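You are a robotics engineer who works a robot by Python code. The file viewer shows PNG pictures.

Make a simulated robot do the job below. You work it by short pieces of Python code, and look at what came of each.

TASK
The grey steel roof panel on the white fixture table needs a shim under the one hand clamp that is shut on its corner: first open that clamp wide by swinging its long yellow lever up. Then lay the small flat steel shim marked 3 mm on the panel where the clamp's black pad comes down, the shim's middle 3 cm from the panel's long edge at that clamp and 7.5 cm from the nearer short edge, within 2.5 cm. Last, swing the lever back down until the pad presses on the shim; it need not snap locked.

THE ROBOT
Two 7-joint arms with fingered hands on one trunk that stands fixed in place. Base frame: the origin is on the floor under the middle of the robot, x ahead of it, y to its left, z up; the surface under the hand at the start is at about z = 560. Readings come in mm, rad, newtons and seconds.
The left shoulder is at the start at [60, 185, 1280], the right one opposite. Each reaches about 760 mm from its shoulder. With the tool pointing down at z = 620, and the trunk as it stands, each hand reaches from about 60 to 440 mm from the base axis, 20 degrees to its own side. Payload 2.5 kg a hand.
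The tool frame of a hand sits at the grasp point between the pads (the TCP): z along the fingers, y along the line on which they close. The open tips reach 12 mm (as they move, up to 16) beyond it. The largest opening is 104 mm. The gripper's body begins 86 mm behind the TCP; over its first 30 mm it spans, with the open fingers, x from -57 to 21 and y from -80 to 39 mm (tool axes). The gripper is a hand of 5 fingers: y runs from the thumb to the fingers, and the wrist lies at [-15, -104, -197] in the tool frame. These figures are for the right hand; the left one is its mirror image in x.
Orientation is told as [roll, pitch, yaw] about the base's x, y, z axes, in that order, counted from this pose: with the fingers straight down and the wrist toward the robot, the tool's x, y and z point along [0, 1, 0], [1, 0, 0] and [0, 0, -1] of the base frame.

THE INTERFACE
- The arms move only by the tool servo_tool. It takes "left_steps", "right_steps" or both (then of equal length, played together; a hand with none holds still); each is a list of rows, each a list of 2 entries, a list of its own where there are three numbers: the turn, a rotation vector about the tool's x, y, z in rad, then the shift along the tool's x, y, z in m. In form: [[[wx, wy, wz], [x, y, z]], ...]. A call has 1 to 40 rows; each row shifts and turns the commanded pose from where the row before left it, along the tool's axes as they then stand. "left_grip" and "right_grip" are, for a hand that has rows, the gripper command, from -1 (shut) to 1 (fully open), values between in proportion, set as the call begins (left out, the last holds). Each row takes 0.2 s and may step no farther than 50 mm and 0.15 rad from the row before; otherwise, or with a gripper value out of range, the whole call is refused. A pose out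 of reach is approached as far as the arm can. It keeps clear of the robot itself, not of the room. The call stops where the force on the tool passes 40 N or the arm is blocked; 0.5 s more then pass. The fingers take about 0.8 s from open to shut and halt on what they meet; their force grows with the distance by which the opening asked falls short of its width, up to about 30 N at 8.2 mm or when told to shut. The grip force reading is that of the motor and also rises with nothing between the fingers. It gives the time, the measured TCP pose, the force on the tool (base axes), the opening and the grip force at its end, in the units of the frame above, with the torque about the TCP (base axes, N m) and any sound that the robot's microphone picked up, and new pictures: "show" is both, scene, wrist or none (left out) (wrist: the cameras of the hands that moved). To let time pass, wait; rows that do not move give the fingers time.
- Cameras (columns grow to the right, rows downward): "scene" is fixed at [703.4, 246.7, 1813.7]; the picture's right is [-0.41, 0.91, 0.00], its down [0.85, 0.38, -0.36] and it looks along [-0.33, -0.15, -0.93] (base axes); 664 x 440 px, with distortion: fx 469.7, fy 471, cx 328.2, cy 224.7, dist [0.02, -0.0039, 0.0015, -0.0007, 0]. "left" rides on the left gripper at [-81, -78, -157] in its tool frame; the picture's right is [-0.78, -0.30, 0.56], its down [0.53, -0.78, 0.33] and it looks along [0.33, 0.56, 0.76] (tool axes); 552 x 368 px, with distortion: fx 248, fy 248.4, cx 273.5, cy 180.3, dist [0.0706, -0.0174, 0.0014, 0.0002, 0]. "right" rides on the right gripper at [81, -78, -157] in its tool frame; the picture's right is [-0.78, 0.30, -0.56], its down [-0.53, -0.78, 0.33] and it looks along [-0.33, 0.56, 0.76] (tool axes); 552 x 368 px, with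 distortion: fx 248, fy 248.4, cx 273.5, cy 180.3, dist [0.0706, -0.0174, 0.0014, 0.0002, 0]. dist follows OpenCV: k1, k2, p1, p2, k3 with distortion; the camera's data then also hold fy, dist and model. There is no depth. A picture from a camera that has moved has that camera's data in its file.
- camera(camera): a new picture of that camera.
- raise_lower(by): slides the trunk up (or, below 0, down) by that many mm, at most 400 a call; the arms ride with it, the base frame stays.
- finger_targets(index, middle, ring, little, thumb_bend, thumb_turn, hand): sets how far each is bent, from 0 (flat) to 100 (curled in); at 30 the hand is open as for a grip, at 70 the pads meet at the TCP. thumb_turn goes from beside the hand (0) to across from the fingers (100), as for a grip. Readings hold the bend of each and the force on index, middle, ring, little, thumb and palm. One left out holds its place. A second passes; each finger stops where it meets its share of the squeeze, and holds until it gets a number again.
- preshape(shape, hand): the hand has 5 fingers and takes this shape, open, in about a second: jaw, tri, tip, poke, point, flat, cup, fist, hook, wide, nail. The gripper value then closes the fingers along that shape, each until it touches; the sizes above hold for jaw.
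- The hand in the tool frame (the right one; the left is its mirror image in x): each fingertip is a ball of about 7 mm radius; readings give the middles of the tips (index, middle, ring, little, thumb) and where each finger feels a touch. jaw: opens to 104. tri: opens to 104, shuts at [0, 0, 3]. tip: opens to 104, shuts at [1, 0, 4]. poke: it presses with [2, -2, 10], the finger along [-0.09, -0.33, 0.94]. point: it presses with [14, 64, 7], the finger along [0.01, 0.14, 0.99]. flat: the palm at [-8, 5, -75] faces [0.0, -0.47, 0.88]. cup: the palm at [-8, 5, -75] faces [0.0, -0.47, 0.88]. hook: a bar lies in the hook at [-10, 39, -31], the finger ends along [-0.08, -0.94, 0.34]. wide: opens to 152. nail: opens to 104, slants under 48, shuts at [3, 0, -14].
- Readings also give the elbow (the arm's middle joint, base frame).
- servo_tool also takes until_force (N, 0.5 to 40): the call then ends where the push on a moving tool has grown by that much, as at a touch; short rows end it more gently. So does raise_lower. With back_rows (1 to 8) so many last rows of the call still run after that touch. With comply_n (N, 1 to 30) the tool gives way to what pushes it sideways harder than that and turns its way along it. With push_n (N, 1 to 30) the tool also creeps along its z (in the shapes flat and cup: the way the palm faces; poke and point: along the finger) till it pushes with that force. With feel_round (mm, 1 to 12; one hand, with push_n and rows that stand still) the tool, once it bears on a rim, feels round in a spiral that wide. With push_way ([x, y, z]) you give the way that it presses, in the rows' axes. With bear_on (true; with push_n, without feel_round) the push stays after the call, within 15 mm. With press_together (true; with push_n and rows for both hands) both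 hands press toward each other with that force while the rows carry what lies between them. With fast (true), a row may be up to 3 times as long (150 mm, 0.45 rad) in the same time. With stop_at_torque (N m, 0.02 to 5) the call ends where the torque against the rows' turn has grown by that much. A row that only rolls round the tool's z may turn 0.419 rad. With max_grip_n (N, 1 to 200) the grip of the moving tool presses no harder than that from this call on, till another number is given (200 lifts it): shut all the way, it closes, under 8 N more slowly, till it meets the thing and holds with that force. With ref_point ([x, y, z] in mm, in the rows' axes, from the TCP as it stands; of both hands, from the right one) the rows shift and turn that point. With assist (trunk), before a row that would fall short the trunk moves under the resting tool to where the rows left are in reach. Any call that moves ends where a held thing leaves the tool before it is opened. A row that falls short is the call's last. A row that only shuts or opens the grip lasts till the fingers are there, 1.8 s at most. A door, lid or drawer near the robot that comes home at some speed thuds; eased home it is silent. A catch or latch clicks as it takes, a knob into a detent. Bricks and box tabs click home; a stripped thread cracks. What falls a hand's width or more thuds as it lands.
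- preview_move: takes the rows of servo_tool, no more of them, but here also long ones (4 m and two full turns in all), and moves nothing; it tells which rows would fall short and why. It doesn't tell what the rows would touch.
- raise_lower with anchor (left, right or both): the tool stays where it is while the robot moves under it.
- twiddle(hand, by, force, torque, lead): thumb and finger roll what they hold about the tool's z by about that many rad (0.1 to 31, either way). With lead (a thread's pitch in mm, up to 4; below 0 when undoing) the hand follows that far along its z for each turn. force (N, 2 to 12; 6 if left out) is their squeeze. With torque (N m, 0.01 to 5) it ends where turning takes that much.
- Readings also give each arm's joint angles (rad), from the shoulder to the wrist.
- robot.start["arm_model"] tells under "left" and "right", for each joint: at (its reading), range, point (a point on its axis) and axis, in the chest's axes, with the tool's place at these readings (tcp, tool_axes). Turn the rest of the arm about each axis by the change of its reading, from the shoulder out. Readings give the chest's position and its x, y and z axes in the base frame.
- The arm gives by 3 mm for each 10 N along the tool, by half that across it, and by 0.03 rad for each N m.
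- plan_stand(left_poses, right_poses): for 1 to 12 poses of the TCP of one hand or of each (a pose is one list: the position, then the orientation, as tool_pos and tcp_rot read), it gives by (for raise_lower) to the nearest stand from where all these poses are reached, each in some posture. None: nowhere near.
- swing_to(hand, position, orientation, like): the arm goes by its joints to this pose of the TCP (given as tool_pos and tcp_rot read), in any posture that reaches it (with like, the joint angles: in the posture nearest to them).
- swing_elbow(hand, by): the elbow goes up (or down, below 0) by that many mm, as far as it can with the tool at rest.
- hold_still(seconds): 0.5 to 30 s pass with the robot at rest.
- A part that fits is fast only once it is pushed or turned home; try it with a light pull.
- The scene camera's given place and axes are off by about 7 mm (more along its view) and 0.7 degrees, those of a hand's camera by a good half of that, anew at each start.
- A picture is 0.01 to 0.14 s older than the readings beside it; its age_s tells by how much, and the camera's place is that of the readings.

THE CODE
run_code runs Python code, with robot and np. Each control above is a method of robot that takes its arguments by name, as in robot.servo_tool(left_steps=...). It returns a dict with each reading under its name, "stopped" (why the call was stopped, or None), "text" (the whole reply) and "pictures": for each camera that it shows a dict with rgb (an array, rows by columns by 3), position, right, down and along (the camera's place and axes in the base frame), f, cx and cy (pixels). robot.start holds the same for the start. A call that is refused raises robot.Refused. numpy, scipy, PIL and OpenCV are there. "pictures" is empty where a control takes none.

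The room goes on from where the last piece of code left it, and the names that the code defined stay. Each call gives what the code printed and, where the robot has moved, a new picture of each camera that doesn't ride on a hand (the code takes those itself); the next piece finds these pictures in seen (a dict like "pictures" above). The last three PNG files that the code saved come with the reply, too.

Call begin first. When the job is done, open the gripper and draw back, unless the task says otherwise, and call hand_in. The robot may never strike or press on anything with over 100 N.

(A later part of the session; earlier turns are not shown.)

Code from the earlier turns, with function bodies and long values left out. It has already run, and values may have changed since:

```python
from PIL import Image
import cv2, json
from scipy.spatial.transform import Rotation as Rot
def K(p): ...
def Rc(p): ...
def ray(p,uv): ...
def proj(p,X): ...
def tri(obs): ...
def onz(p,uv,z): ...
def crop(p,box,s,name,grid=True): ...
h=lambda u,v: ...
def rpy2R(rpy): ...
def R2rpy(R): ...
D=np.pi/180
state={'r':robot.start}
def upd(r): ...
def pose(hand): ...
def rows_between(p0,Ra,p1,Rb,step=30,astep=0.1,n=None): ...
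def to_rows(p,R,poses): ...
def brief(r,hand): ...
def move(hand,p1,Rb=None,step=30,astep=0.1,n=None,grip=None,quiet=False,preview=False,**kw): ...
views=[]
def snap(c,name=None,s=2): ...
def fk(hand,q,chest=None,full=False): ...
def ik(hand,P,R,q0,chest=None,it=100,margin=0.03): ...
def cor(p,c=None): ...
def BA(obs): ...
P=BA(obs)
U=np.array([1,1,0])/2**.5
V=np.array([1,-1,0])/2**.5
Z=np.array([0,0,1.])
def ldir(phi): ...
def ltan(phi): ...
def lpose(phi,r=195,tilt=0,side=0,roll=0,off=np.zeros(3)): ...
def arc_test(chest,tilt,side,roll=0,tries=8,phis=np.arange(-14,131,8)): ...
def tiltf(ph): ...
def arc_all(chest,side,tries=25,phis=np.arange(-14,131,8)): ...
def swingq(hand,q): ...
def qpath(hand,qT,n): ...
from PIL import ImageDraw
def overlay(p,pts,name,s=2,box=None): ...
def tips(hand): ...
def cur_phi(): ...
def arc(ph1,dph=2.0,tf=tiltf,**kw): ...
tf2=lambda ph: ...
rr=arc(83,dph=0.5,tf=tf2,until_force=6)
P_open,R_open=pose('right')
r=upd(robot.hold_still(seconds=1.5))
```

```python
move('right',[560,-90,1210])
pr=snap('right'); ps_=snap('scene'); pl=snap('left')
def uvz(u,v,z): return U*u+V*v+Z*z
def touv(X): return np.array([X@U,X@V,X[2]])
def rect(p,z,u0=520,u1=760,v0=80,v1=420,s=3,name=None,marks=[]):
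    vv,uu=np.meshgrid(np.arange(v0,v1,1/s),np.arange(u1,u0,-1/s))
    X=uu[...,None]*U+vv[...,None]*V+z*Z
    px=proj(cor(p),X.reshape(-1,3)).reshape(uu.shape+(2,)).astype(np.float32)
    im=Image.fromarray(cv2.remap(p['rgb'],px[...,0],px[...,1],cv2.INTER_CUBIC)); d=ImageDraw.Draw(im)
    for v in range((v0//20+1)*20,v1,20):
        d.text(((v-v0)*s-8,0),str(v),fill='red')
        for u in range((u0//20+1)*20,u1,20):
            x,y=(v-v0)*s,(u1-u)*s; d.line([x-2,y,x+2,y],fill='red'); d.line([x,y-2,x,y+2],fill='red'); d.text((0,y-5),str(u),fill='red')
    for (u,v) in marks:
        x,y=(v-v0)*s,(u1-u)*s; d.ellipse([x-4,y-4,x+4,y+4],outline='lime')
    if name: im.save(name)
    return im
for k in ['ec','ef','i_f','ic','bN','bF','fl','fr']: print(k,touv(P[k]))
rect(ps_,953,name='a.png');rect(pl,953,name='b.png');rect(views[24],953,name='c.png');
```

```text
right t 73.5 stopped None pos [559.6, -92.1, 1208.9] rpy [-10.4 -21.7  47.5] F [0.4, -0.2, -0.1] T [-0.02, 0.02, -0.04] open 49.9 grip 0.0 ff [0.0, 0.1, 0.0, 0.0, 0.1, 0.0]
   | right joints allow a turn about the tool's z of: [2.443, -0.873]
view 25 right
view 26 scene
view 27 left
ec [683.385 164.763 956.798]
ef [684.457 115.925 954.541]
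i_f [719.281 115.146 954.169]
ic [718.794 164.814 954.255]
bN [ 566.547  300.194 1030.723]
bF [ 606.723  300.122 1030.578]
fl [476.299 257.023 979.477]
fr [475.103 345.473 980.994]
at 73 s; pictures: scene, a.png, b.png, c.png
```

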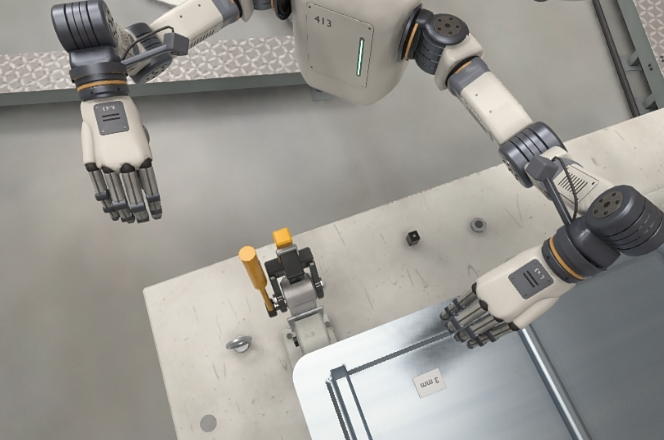

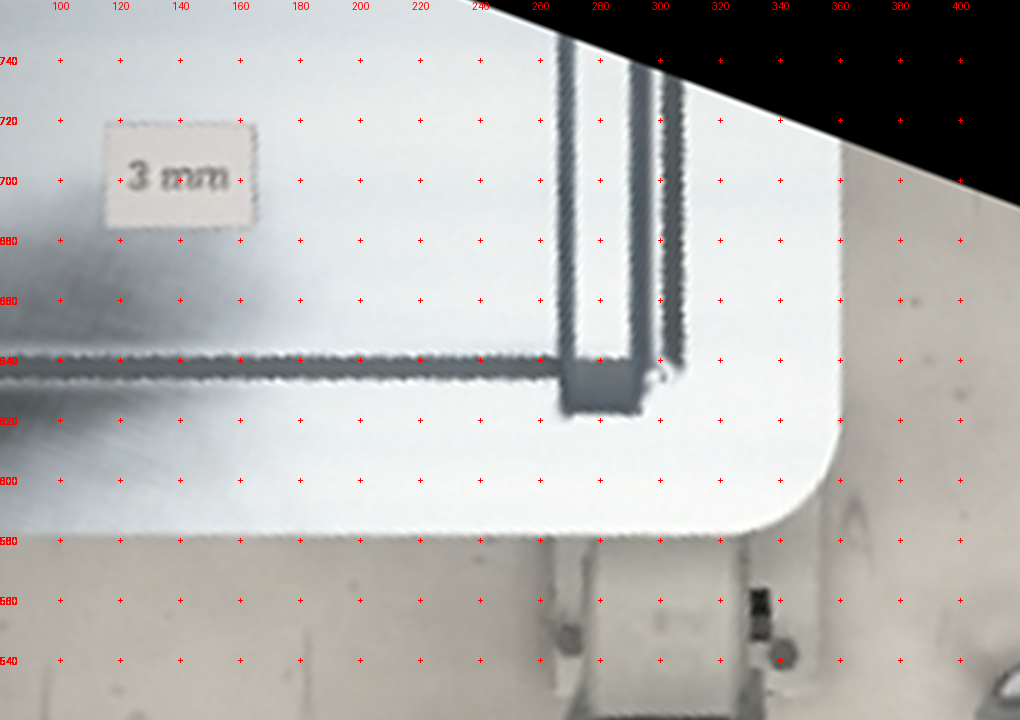

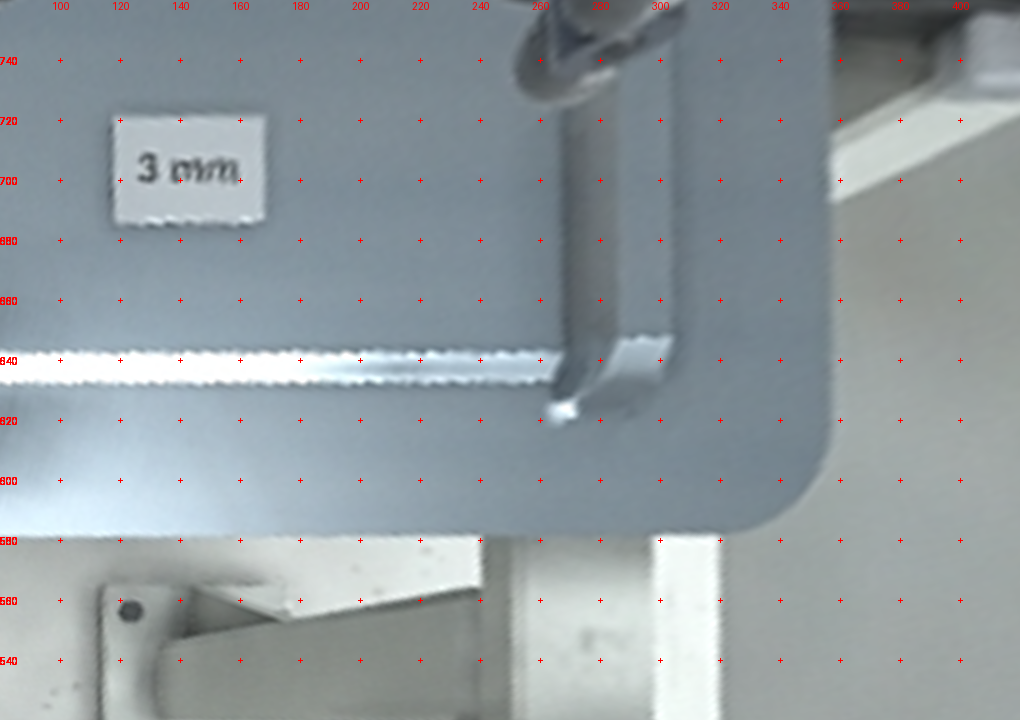

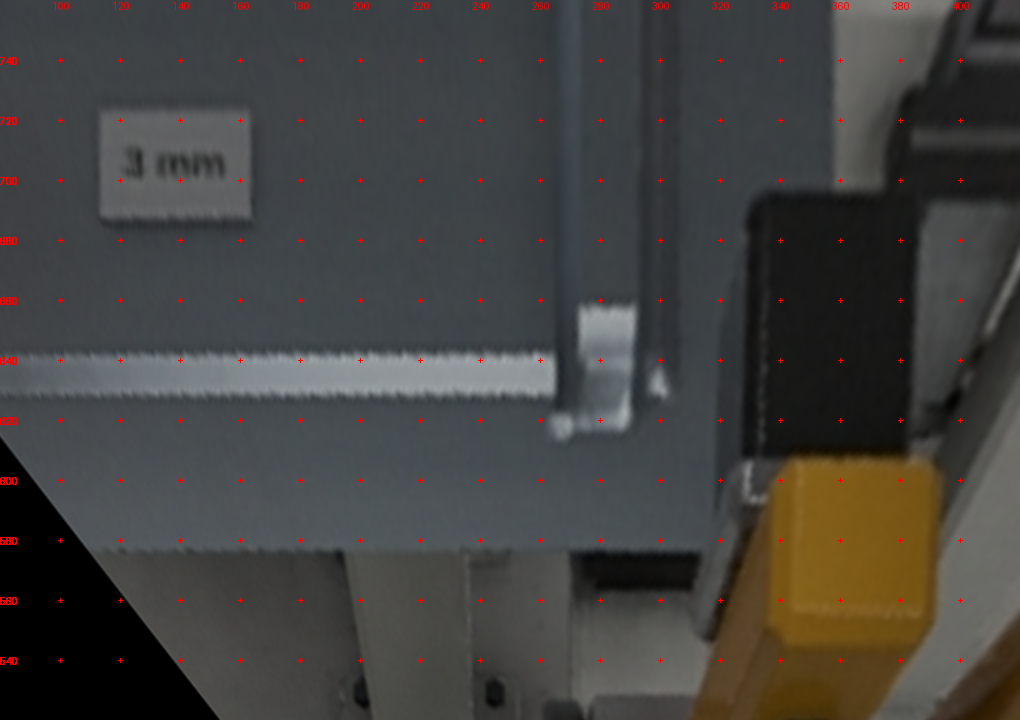

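```python
r=upd(robot.preshape(shape='nail',hand='left')); brief(r,'left'); print(r['left_fingertips'],r['left_bend'])
still=[[[0,0,0],[0,0,0]]]
for op in [70,60,55,50,45,35]:
    r=upd(robot.servo_tool(left_steps=still*4,left_grip=op/52-1)); print(op,r['left_opening'],r['left_fingertips'],r['left_bend'])
    if op in(60,45): crop(snap('left'),(200,130,380,330),5,f'n{op}.png')
print(r['left_joint angles'],r['left_elbow'])
snap('right','c.png');
```

```text
left t 74.4 stopped None pos [479.2, 391.9, 1149.4] rpy [  0.   -0.3 -34.9] F [-0.6, -0.6, -0.7] T [0.0, -0.02, -0.01] open 97.7 grip 0.2 ff [0.0, 0.1, 0.1, 0.1, 0.1, 0.1]
[[0.8, 57.6, 2.3], [9.5, -3.2, -43.4], [24.8, -6.7, -51.1], [36.5, -9.5, -55.2], [-0.3, -59.4, 2.5]] [31.0, 90.0, 93.0, 92.0, 33.0, 97.0]
70 70.4 [[0.3, 42.3, 3.3], [8.5, -4.1, -46.9], [25.4, -7.3, -54.8], [35.6, -7.7, -62.6], [0.1, -43.3, 2.6]] [44.0, 93.0, 95.0, 96.0, 45.0, 100.0]
60 60.1 [[0.1, 37.0, -5.0], [8.5, -4.1, -46.9], [25.4, -7.3, -54.8], [35.6, -7.7, -62.6], [1.2, -36.1, -5.8]] [50.0, 93.0, 95.0, 96.0, 38.0, 100.0]
view 28 left
55 55.1 [[0.1, 34.4, -8.2], [8.5, -4.1, -46.9], [25.4, -7.3, -54.8], [35.4, -8.2, -61.2], [-0.4, -35.8, -10.0]] [54.0, 93.0, 95.0, 96.0, 38.0, 100.0]
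50 50.5 [[-1.2, 32.1, -12.1], [8.5, -4.1, -46.9], [25.4, -7.3, -54.8], [36.3, -7.7, -62.3], [-1.3, -32.4, -13.9]] [58.0, 93.0, 95.0, 96.0, 38.0, 100.0]
45 44.3 [[-0.9, 30.2, -13.4], [8.5, -4.1, -46.9], [25.4, -7.3, -54.8], [37.1, -8.1, -62.2], [-1.1, -30.1, -14.5]] [61.0, 93.0, 95.0, 96.0, 40.0, 100.0]
view 29 left
35 34.3 [[-2.1, 24.1, -14.2], [8.5, -4.1, -46.9], [25.4, -7.3, -54.8], [35.7, -8.1, -62.4], [-0.8, -25.8, -14.0]] [68.0, 93.0, 95.0, 96.0, 48.0, 100.0]
[1.63, 0.913, -0.52, 0.955, 1.3, -1.932, -0.606] [230.3, 394.8, 1161.7]
view 30 right
at 82 s; pictures: scene, n60.png, n45.png, c.png
```

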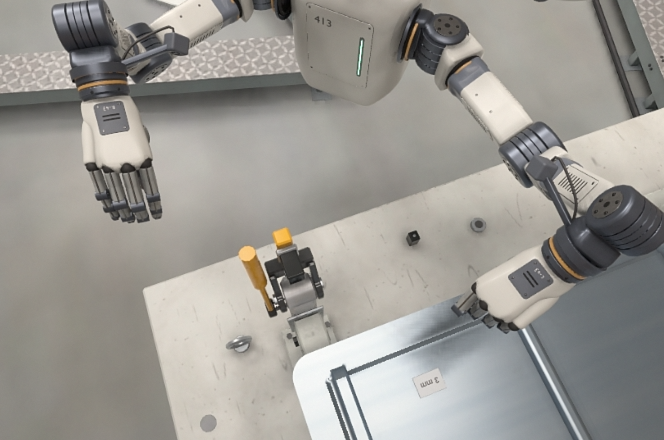

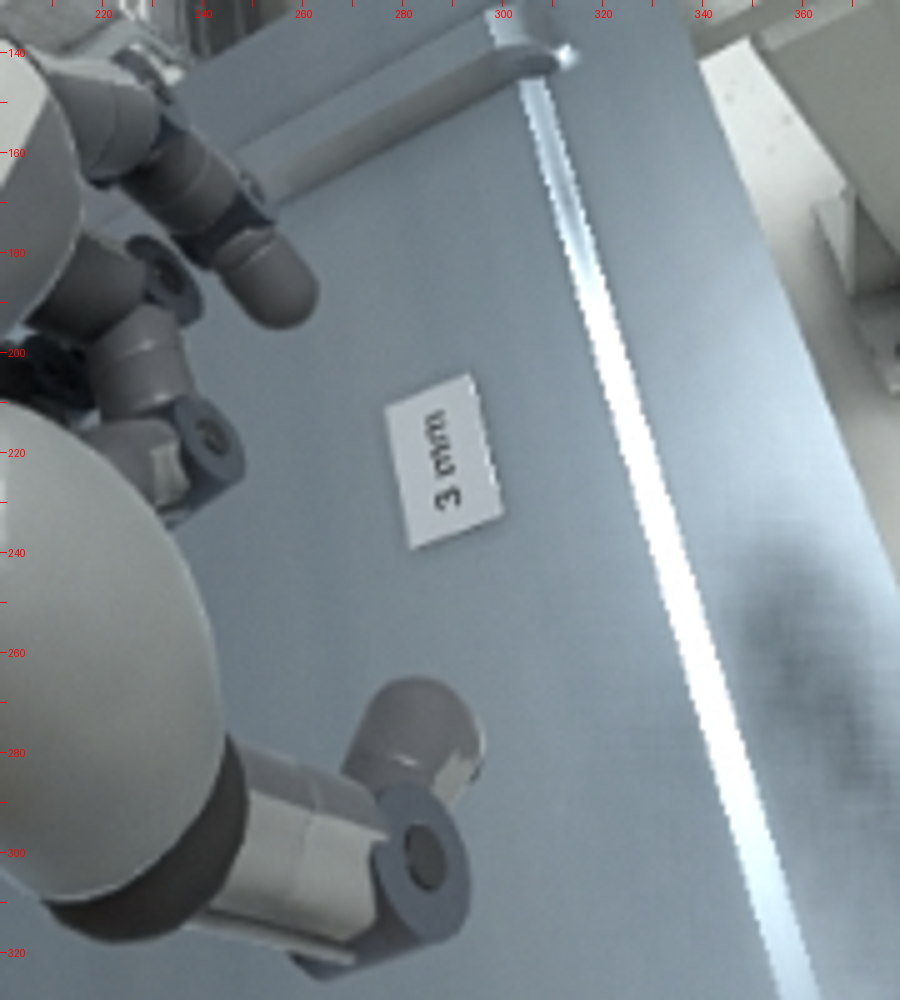

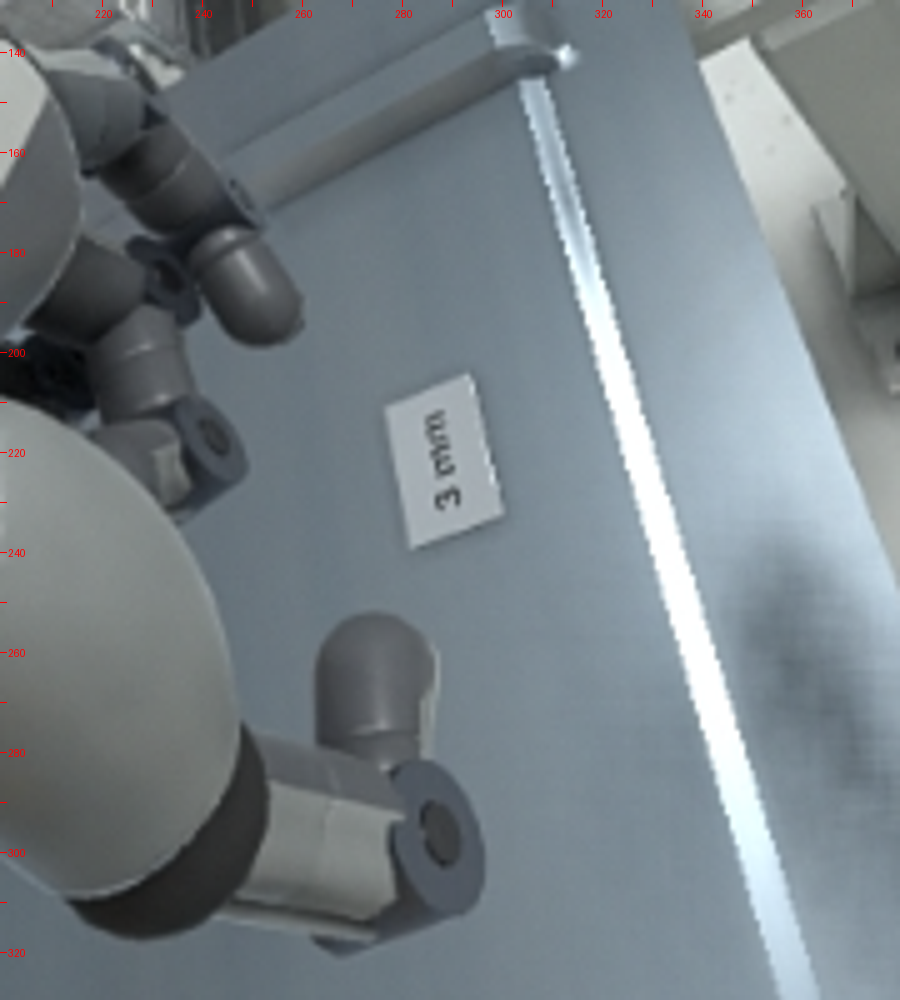

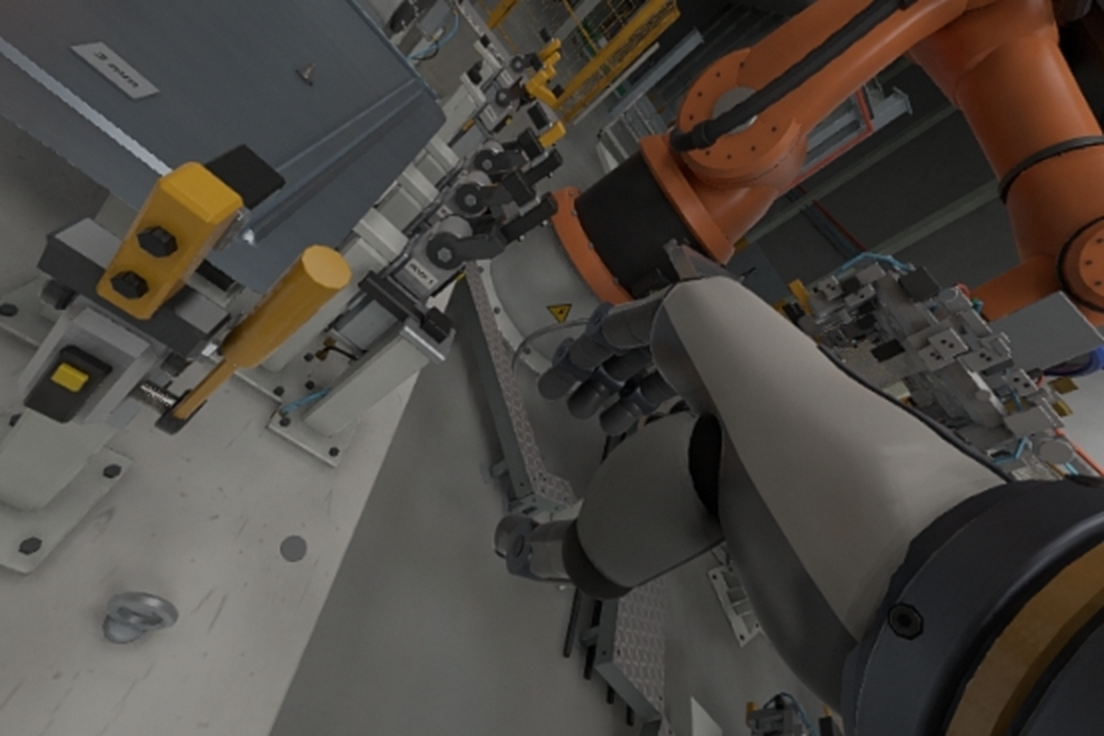

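```python
def Rlean(yaw,lean): return rpy2R([0,0,yaw*D])@Rot.from_rotvec([0,lean*D,0]).as_matrix()
print(touv(Rlean(-45,12)[:,2]))
TIP=np.array([-1,0,-13.])
ql=np.array(state['r']['left_joint angles'])
for lean in [0,6,9,12,15]:
    for nm,(u,v,z) in dict(pick=(701.5,140,959),above=(701.5,140,1010),place=(602,293,954)).items():
        R=Rlean(-45,lean); p=uvz(u,v,z)-R@TIP
        q,e=ik('left',p,R,ql)
        print(lean,nm,p.round(),q.round(2),round(e,3),'cam',touv(p+R@[-85,-85,-166]).round(),'elbow',touv(fk('left',q,None,True)[2][3]).round())
```

```text
[ 0.208 -0.    -0.978]
0 pick [596. 398. 946.] [ 1.56  0.57 -0.51  0.06  1.13 -1.45 -1.36] 0.084 cam [ 617.   55. 1112.] elbow [ 435.  -22. 1150.]
0 above [596. 398. 997.] [ 1.52  0.65 -0.48  0.36  1.13 -1.58 -1.17] 0.088 cam [ 617.   55. 1163.] elbow [ 440.  -42. 1140.]
0 place [634. 219. 941.] [ 1.38  0.38 -0.65  0.5   1.21 -1.34 -0.86] 0.001 cam [ 518.  208. 1107.] elbow [ 416.   28. 1101.]
6 pick [597. 399. 946.] [ 1.52  0.6  -0.6   0.15  1.23 -1.38 -1.36] 0.021 cam [ 602.   55. 1102.] elbow [ 437.  -26. 1139.]
6 above [597. 399. 997.] [ 1.66  0.57 -0.61  0.08  1.16 -1.44 -1.34] 0.031 cam [ 602.   55. 1153.] elbow [ 433.  -22. 1172.]
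6 place [635. 220. 941.] [ 1.28  0.45 -0.66  0.76  1.15 -1.3  -0.75] 0.0 cam [ 502.  208. 1097.] elbow [ 420.    7. 1079.]
9 pick [597. 399. 946.] [ 1.44  0.64 -0.59  0.32  1.24 -1.37 -1.3 ] 0.001 cam [ 595.   55. 1097.] elbow [ 439.  -39. 1121.]
9 above [597. 399. 997.] [ 1.63  0.59 -0.63  0.15  1.18 -1.42 -1.33] 0.004 cam [ 595.   55. 1148.] elbow [ 435.  -25. 1165.]
9 place [635. 221. 941.] [ 1.25  0.48 -0.67  0.85  1.12 -1.28 -0.72] 0.0 cam [ 495.  208. 1092.] elbow [ 422.   -0. 1072.]
12 pick [598. 400. 946.] [ 1.32  0.71 -0.56  0.56  1.25 -1.36 -1.21] 0.0 cam [ 588.   55. 1091.] elbow [ 440.  -60. 1098.]
12 above [598. 400. 997.] [ 1.47  0.69 -0.59  0.5   1.21 -1.44 -1.19] 0.0 cam [ 588.   55. 1142.] elbow [ 441.  -51. 1129.]
12 place [635. 221. 941.] [ 1.22  0.5  -0.68  0.93  1.09 -1.26 -0.68] 0.0 cam [ 488.  208. 1086.] elbow [ 422.   -7. 1066.]
15 pick [598. 400. 947.] [ 1.24  0.76 -0.55  0.71  1.25 -1.32 -1.15] 0.0 cam [ 581.   55. 1085.] elbow [ 439.  -73. 1085.]
15 above [598. 400. 998.] [ 1.39  0.74 -0.58  0.66  1.22 -1.42 -1.13] 0.001 cam [ 581.   55. 1136.] elbow [ 442.  -66. 1113.]
15 place [636. 222. 942.] [ 1.19  0.52 -0.69  1.01  1.05 -1.24 -0.65] 0.0 cam [ 481.  208. 1080.] elbow [ 423.  -13. 1060.]
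at 82 s; pictures: none, as the robot has not moved
```

```python
RL=Rlean(-45,13)
def lp(u,v,z,R=None):
    R=RL if R is None else R
    return uvz(u,v,z)-R@TIP
move('left',lp(690,140,1060),RL,grip=60/52-1)
move('left',lp(701.5,140,995),RL,step=15,until_force=4)
print(state['r']['left_joint angles'],state['r']['chest position'],[touv(t).round(1) for t in tips('left')])
p=snap('left'); overlay(p,[P[k] for k in ['ec','ef','i_f','ic']]+tips('left'),'a.png',4,(180,100,420,340))
rect(p,955,u0=640,u1=760,v0=80,v1=200,s=7,name='b.png',marks=[touv(t)[:2] for t in tips('left')]);
```

```text
left t 84.2 stopped None pos [590.7, 392.5, 1044.9] rpy [ 13.1  -0.1 -45. ] F [0.2, 0.4, 0.0] T [0.01, -0.03, 0.03] open 59.6 grip 0.1 ff [0.1, 0.0, 0.0, 0.0, 0.0, 0.0]
   | left joints allow a turn about the tool's z of: [0.0, -2.618]
left t 87.2 stopped None pos [596.6, 398.1, 983.7] rpy [ 13.1  -0.1 -45. ] F [0.5, 0.0, 0.4] T [-0.01, -0.01, -0.02] open 59.6 grip 0.0 ff [0.1, 0.0, 0.0, 0.0, 0.0, 0.0]
   | left joints allow a turn about the tool's z of: [0.0, -2.618]
[1.381, 0.717, -0.552, 0.604, 1.206, -1.421, -1.155] [0.2, -0.1, 1134.3] [array([702.8, 177.8, 988.8]), array([ 701. ,  136.2, 1031.3]), array([ 715.7,  133. , 1042.8]), array([ 724. ,  132.2, 1052.5]), array([703.2, 102.8, 989.4])]
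view 31 left
at 87 s; pictures: scene, a.png, b.png
```

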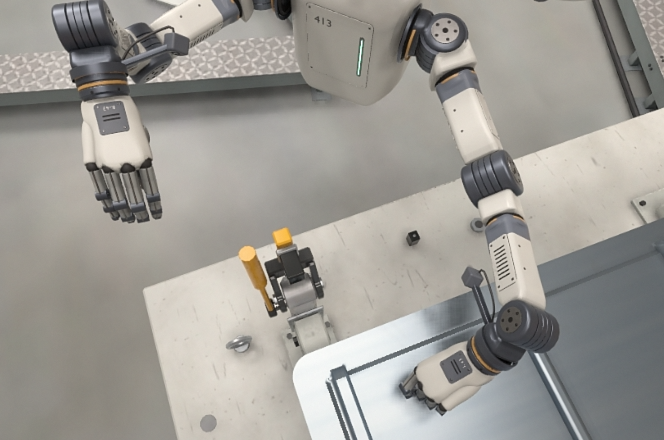

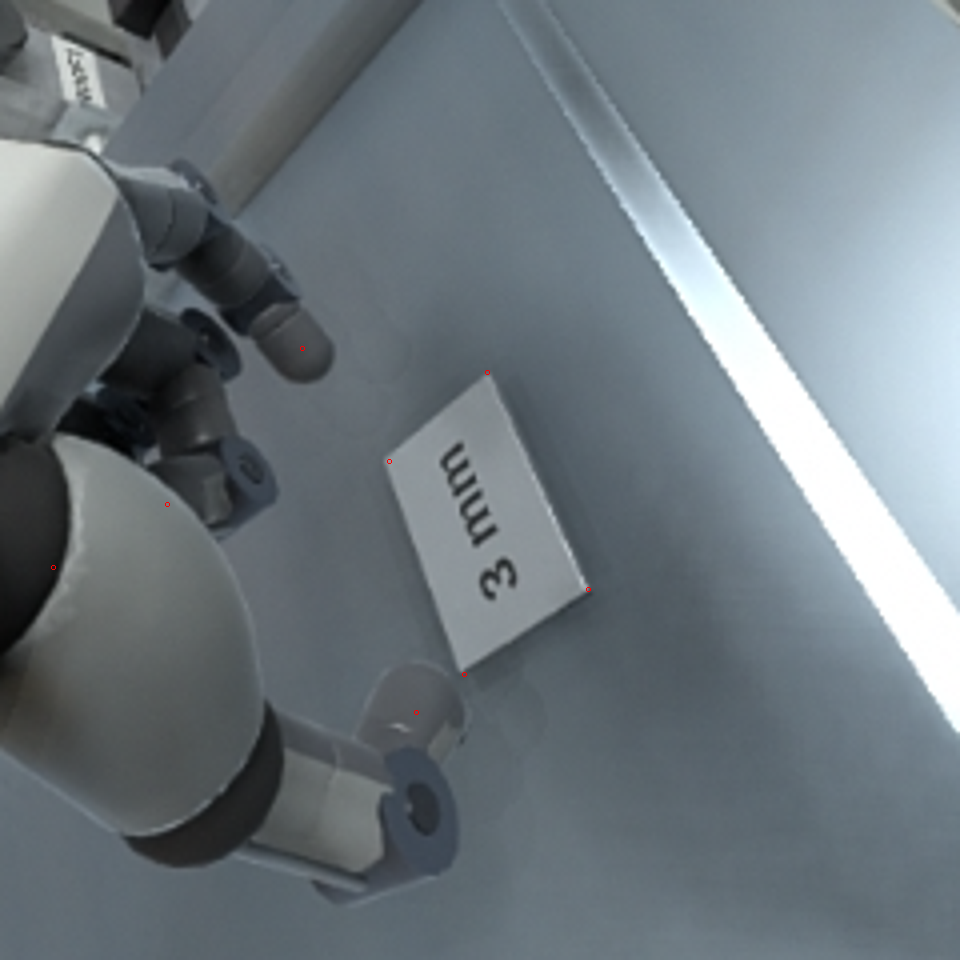

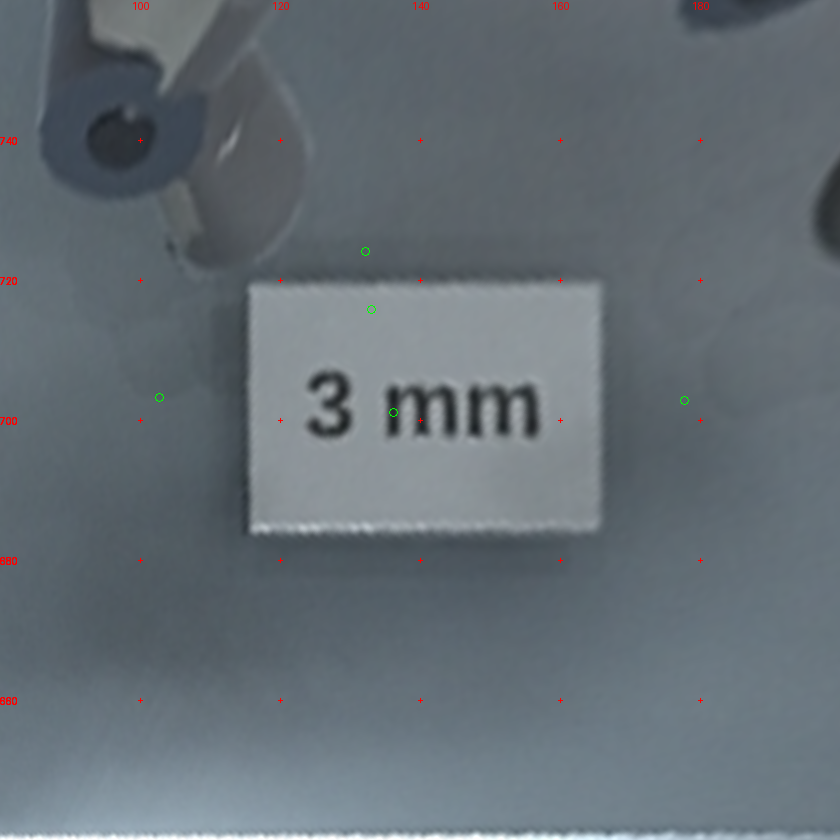

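```python
def tipinfo():
    t=tips('left'); print('   index',touv(t[0]).round(1),'thumb',touv(t[4]).round(1))
r=upd(robot.servo_tool(left_steps=still*4,left_grip=54/52-1)); tipinfo()
t=tips('left'); mid=touv((t[0]+t[4])/2); p0,Ra=pose('left')
move('left',p0+uvz(702,140.7,968)-uvz(*mid),step=6,until_force=3); tipinfo()
t=tips('left'); mid=touv((t[0]+t[4])/2); p0,Ra=pose('left')
move('left',p0+uvz(702,140.7,953)-uvz(*mid),step=1.0,until_force=2.5); tipinfo()
p=snap('left'); overlay(p,[P[k] for k in ['ec','ef','i_f','ic']]+tips('left'),'a.png',5,(180,130,380,330))
```

```text
index [700.8 173.9 993.8] thumb [700.8 104.6 994. ]
left t 90.1 stopped None pos [599.4, 397.5, 958.4] rpy [ 13.1  -0.1 -45. ] F [-1.1, -0.7, 0.9] T [-0.03, 0.03, -0.03] open 53.6 grip 0.1 ff [0.1, 0.0, 0.0, 0.1, 0.0, 0.0]
   | left joints allow a turn about the tool's z of: [0.0, -2.618]
   index [702.3 176.6 968.2] thumb [702.3 107.3 968.4]
left t 92.4 stopped stopped in row 9 (left hand): the force on the tool changed by as much as was asked; the commanded pose now lies on the row's line, as far along as the tool got pos [598.7, 398.7, 955.4] rpy [ 13.1  -0.2 -45. ] F [-0.8, -0.1, 1.4] T [-0.04, -0.05, -0.01] open 54.0 grip 0.1 ff [1.4, 0.0, 0.0, 0.0, 0.1, 0.0]
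   | left joints allow a turn about the tool's z of: [0.0, -2.618]
   | stopped in row 9 (left hand): the force on the tool changed by as much as was asked; the commanded pose now lies on the row's line, as far along as the tool got
   index [702.8 175.1 964.4] thumb [702.3 106.4 965.4]
view 32 left
at 92 s; pictures: scene, a.png
```

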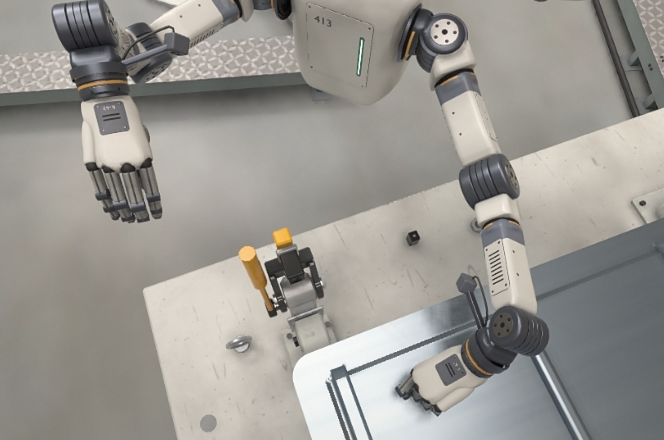

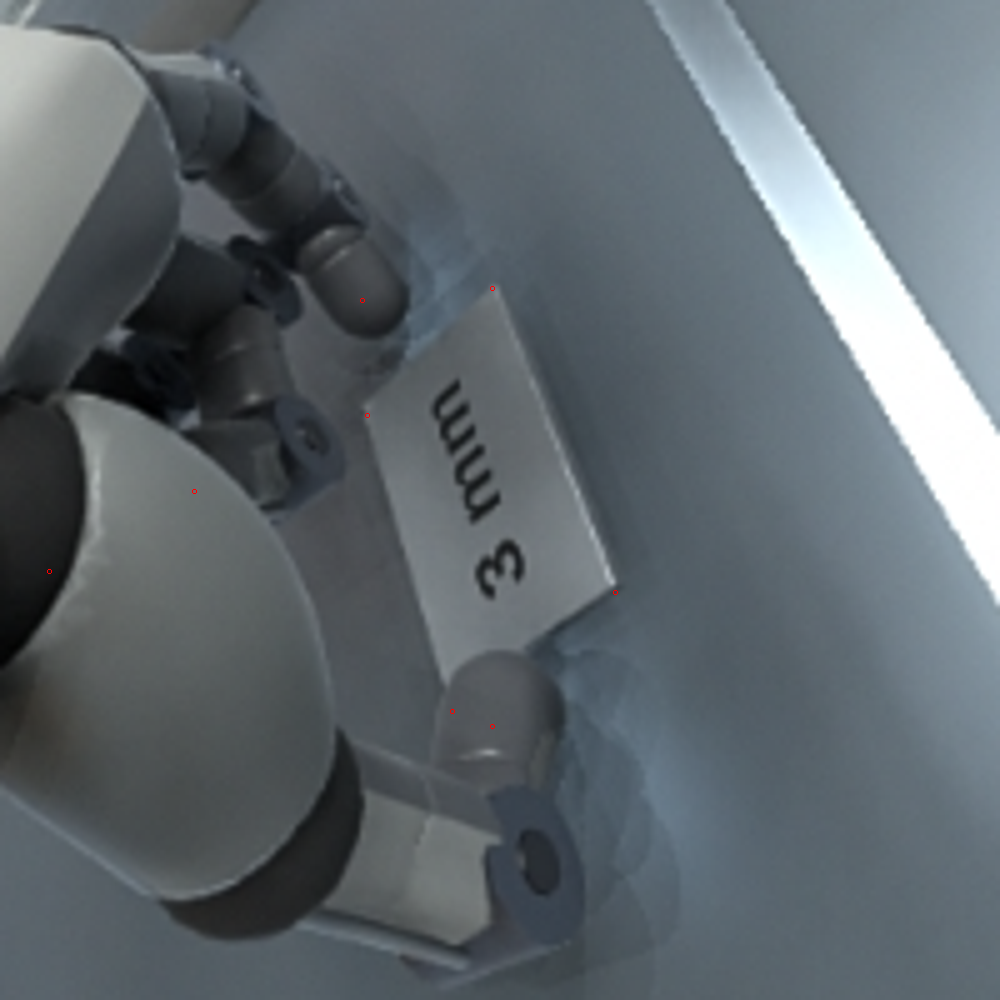

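```python
r=upd(robot.servo_tool(left_steps=still*8,push_n=3,push_way=(pose('left')[1].T@[0,0,-1]).tolist())); brief(r,'left'); tipinfo()
r=upd(robot.servo_tool(left_steps=still*4,left_grip=50.5/52-1)); brief(r,'left'); tipinfo()
r=upd(robot.servo_tool(left_steps=still*10,push_n=3,push_way=(pose('left')[1].T@[0,0,-1]).tolist())); brief(r,'left'); tipinfo()
p=snap('left'); overlay(p,[P[k] for k in ['ec','ef','i_f','ic']]+tips('left'),'a.png',5,(180,130,380,330))
print(r['text'])
```

```text
left t 94.1 stopped None pos [599.3, 399.3, 954.1] rpy [ 13.1  -0.3 -44.9] F [-0.2, 0.1, 2.9] T [-0.07, -0.07, 0.0] open 53.9 grip 0.1 ff [2.4, 0.0, 0.1, 0.1, 0.4, 0.0]
   | left joints allow a turn about the tool's z of: [0.0, -2.618]
   index [703.8 176.  963.9] thumb [703.9 107.2 964.2]
left t 95.6 stopped None pos [598.3, 398.3, 952.7] rpy [ 13.   -0.1 -44.8] F [0.6, 1.0, 0.5] T [0.0, -0.01, 0.01] open 51.8 grip 5.4 ff [0.6, 0.0, 0.0, 0.1, 0.6, 0.0]
   | left joints allow a turn about the tool's z of: [0.0, -2.618]
   index [701.  171.6 964.1] thumb [701.2 111.5 964.5]
left t 98.1 stopped None pos [599.3, 399.0, 952.0] rpy [ 13.1  -0.2 -44.8] F [0.5, 0.5, 2.9] T [-0.02, 0.03, 0.02] open 50.9 grip 1.6 ff [1.4, 0.0, 0.0, 0.0, 0.9, 0.1]
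   | left joints allow a turn about the tool's z of: [0.0, -2.618]
   index [702.1 171.8 963.4] thumb [701.9 112.1 965. ]
view 33 left
t: 98.1
left_tool_pos: [599.3, 399.0, 952.0]
left_tcp_rot: [0.228, -0.003, -0.782]
left_wrist_force: [0.5, 0.5, 2.9]
left_mean force: [0.43, 0.26, 2.59]
left_torque: [-0.02, 0.03, 0.02]
left_opening: 50.9
left_finger_force: 1.6
left_shape: nail
left_bend: [61.0, 97.0, 99.0, 100.0, 39.0, 100.0]
left_finger forces: [1.4, 0.0, 0.0, 0.0, 0.9, 0.1]
left_fingertips: [[-1.2, 30.2, -11.9], [9.1, -3.4, -53.8], [24.8, -6.5, -60.9], [36.6, -7.8, -67.1], [-0.9, -29.5, -13.6]]
left_touch: [[-3.9, 26.3, -5.3], -, -, -, [-6.7, -25.7, -4.6]]
left_joint angles: [1.299, 0.717, -0.529, 0.613, 1.218, -1.361, -1.183]
left_elbow: [267.0, 357.9, 1091.0]
right_tool_pos: [559.2, -92.3, 1208.8]
right_tcp_rot: [-0.181, -0.375, 0.829]
right_wrist_force: [-0.1, 0.4, -0.5]
right_mean force: [-0.07, -0.01, -0.22]
right_torque: [0.02, 0.0, 0.0]
right_opening: 49.9
right_finger_force: 0.0
right_shape: jaw
right_bend: [51.0, 51.0, 51.0, 51.0, 51.0, 100.0]
right_finger forces: [0.1, 0.0, 0.1, 0.1, 0.0, 0.0]
right_fingertips: [[6.0, 32.4, 3.7], [-12.0, 31.6, 2.8], [-26.5, 32.0, -0.5], [-43.6, 33.4, -11.7], [-0.1, -33.2, 3.0]]
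right_joint angles: [1.524, 0.436, -0.52, 1.41, 1.145, -1.532, -0.14]
right_elbow: [309.3, -290.2, 1139.4]
left joints allow a turn about the tool's z of: [0.0, -2.618]
trunk travel left (down, up): [-529.0, 411.0]
chest position: [-0.0, -0.2, 1134.3]
chest axes: [[1.0, 0.0, 0.0002], [0.0, 1.0, 0.0001], [-0.0002, -0.0001, 1.0]]
at 98 s; pictures: scene, a.png
```

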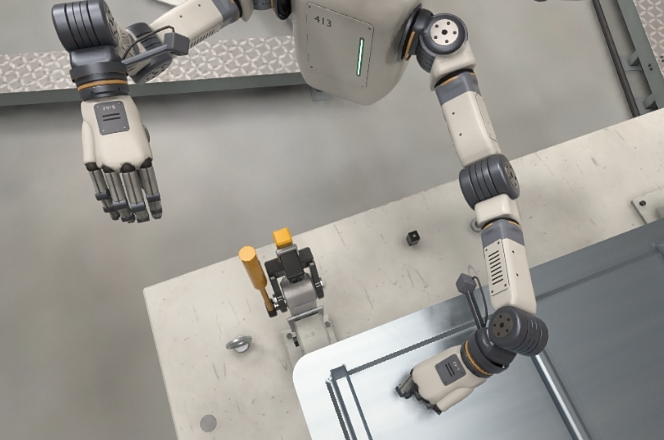

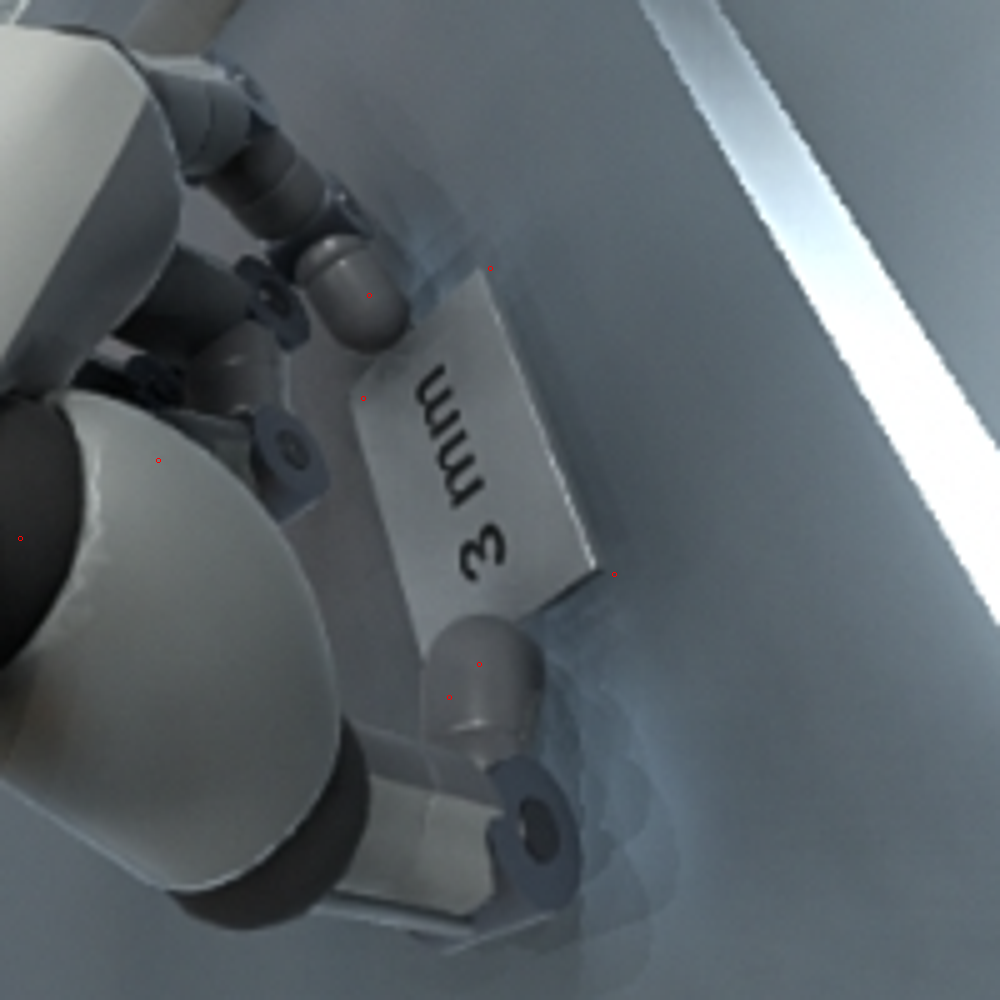

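```python
down=lambda:(pose('left')[1].T@[0,0,-1]).tolist()
r=upd(robot.servo_tool(left_steps=still*8,left_grip=-1,max_grip_n=5,push_n=3,push_way=down())); brief(r,'left'); tipinfo(); print(r.get('left_touch'))
crop(snap('left'),(180,130,380,330),5,'a.png')
p0,Ra=pose('left')
r=move('left',p0+[0,0,8],n=3); tipinfo(); print(r.get('left_touch'))
crop(snap('left'),(180,130,380,330),5,'b.png')
```

```text
left t 100.0 stopped None pos [598.4, 397.7, 950.6] rpy [ 13.2  -0.2 -44.9] F [0.7, 0.6, 2.4] T [-0.05, -0.08, -0.01] open 44.1 grip 5.2 ff [6.8, 0.0, 0.0, 0.1, 6.6, 0.0]
   | left joints allow a turn about the tool's z of: [0.0, -2.618]
   index [699.9 172.8 965. ] thumb [700.1 113.2 964.2]
[[2.1, 26.0, -7.4], None, None, None, [2.4, -24.4, -7.0]]
view 34 left
left t 101.3 stopped stopped in row 3 (left hand): the held thing left the tool; the commanded pose is now the measured one pos [598.4, 397.9, 955.9] rpy [ 13.   -0.1 -44.9] F [0.0, 0.3, 0.1] T [-0.01, 0.03, -0.03] open 27.8 grip 0.0 ff [0.1, 0.0, 0.0, 0.0, 0.0, 0.0]
   | left joints allow a turn about the tool's z of: [0.0, -2.618]
   | stopped in row 3 (left hand): the held thing left the tool; the commanded pose is now the measured one
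   index [699.3 161.6 968.8] thumb [698.8 120.1 969.7]
None
view 35 left
at 101 s; pictures: scene, a.png, b.png
```

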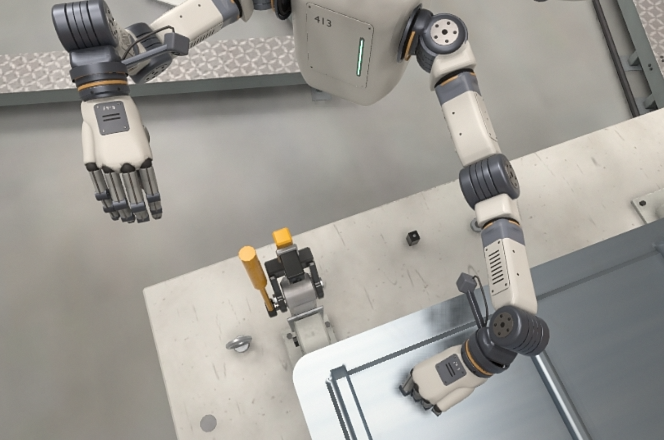

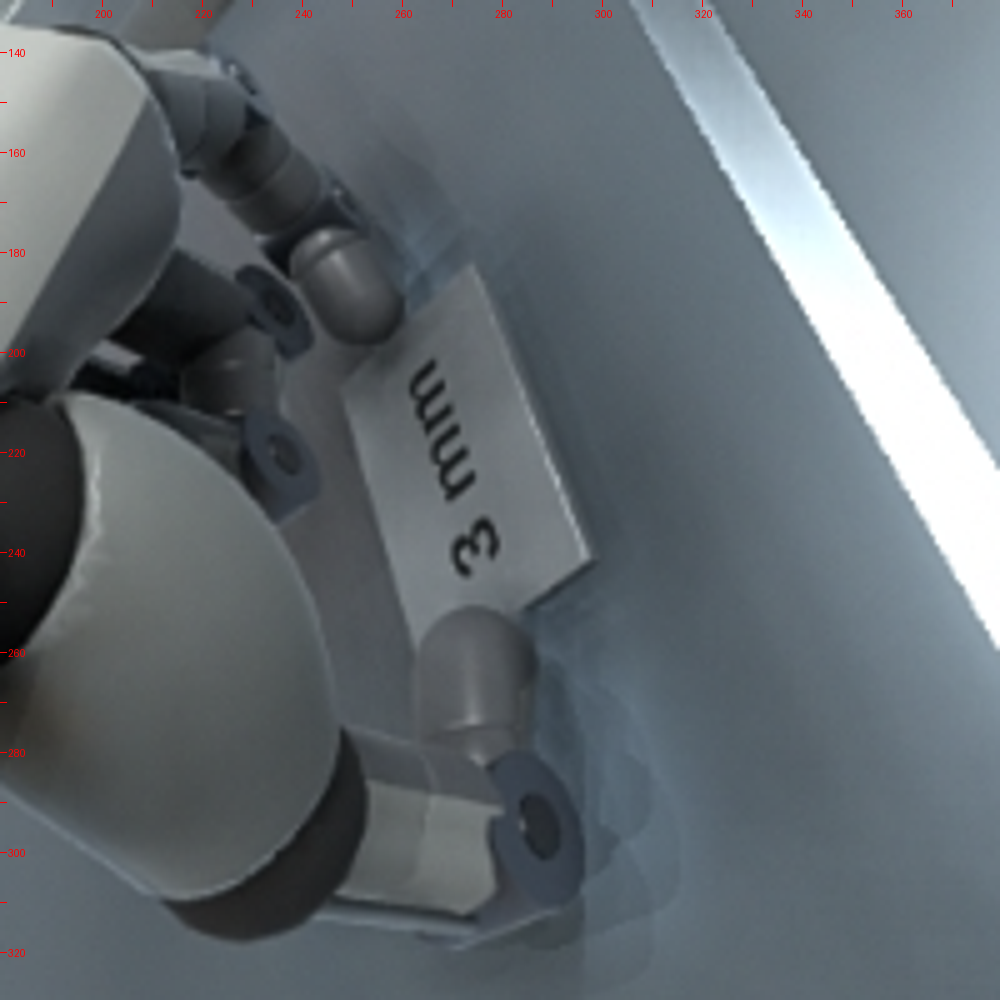

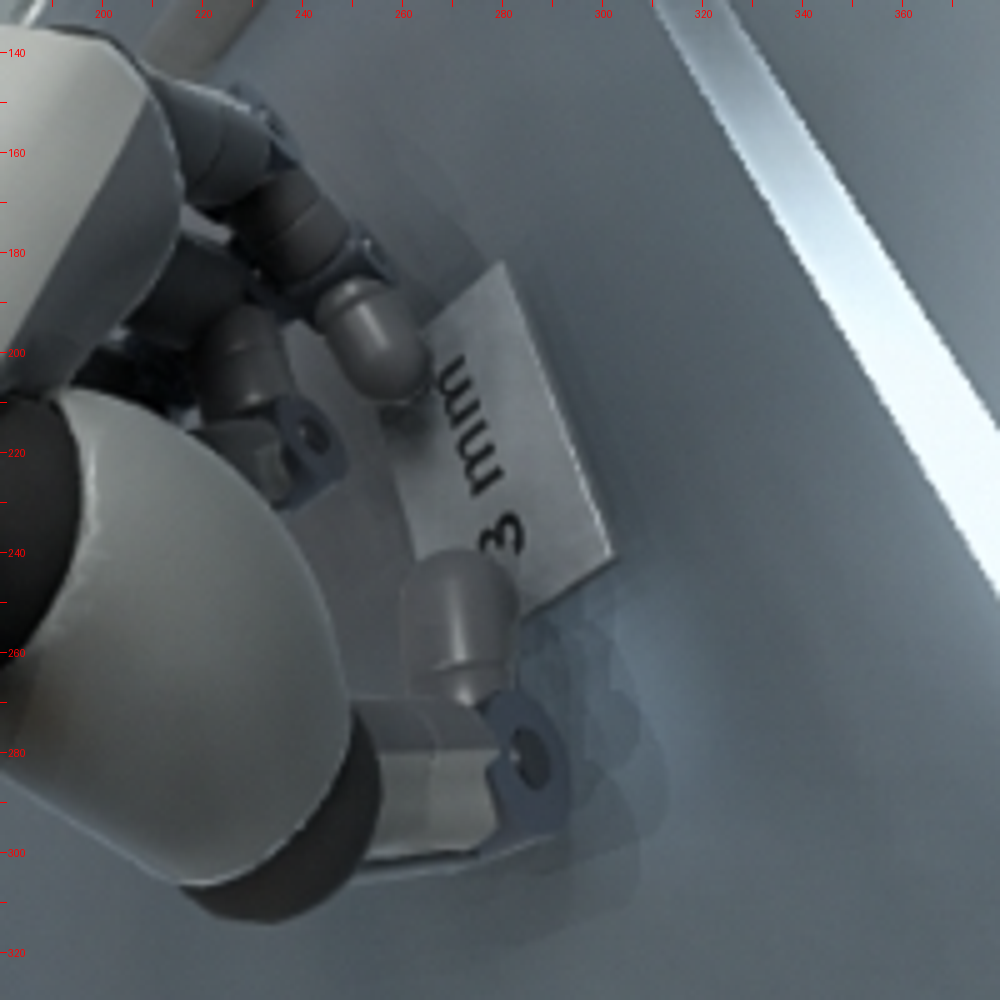

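```python
p0,Ra=pose('left')
move('left',p0+[0,0,25],n=3)
RN=Rlean(45,0)
move('left',lp(680,140,1010),RL,quiet=True)
move('left',lp(702,142,1000,RN),RN,preview=True)
move('left',lp(702,142,1000,RN),RN,grip=45/52-1,astep=0.08); tipinfo()
print(state['r']['left_joint angles'],touv(np.array(state['r']['left_elbow'])),state['r']['chest position'])
p=snap('left'); overlay(p,[P[k] for k in ['ec','ef','i_f','ic']]+tips('left'),'a.png',2)
rect(p,956,u0=640,u1=760,v0=80,v1=200,s=7,name='b.png',marks=[touv(t)[:2] for t in tips('left')]);
```

```text
left t 103.6 stopped None pos [598.9, 399.0, 981.6] rpy [ 13.   -0.1 -44.9] F [0.1, 0.2, -0.1] T [0.03, 0.03, 0.0] open 0.0 grip 5.0 ff [0.0, 0.1, 0.1, 0.0, 0.0, 0.1]
   | left joints allow a turn about the tool's z of: [0.0, -2.618]
every row is in reach
left fingertips at the last pose, as now bent (base frame): [[602.0, 395.0, 1003.0], [589.0, 399.0, 1045.0], [574.0, 408.0, 1052.0], [567.0, 416.0, 1057.0], [593.0, 389.0, 1004.0]]
left t 108.7 stopped None pos [596.9, 395.1, 987.8] rpy [ 0.1  0.2 45. ] F [0.5, -0.1, -1.0] T [0.01, 0.02, 0.0] open 45.4 grip 0.0 ff [0.0, 0.1, 0.0, 0.1, 0.0, 0.0]
   | left joints allow a turn about the tool's z of: [1.222, -0.698]
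   index [ 731.3  143.8 1002.3] thumb [ 670.7  142.5 1003.1]
[1.243, 0.648, -0.592, 1.049, 0.405, -1.599, 0.754] [ 434.164  -45.821 1077.9  ] [0.3, -0.2, 1134.3]
view 36 left
at 109 s; pictures: scene, a.png, b.png
```

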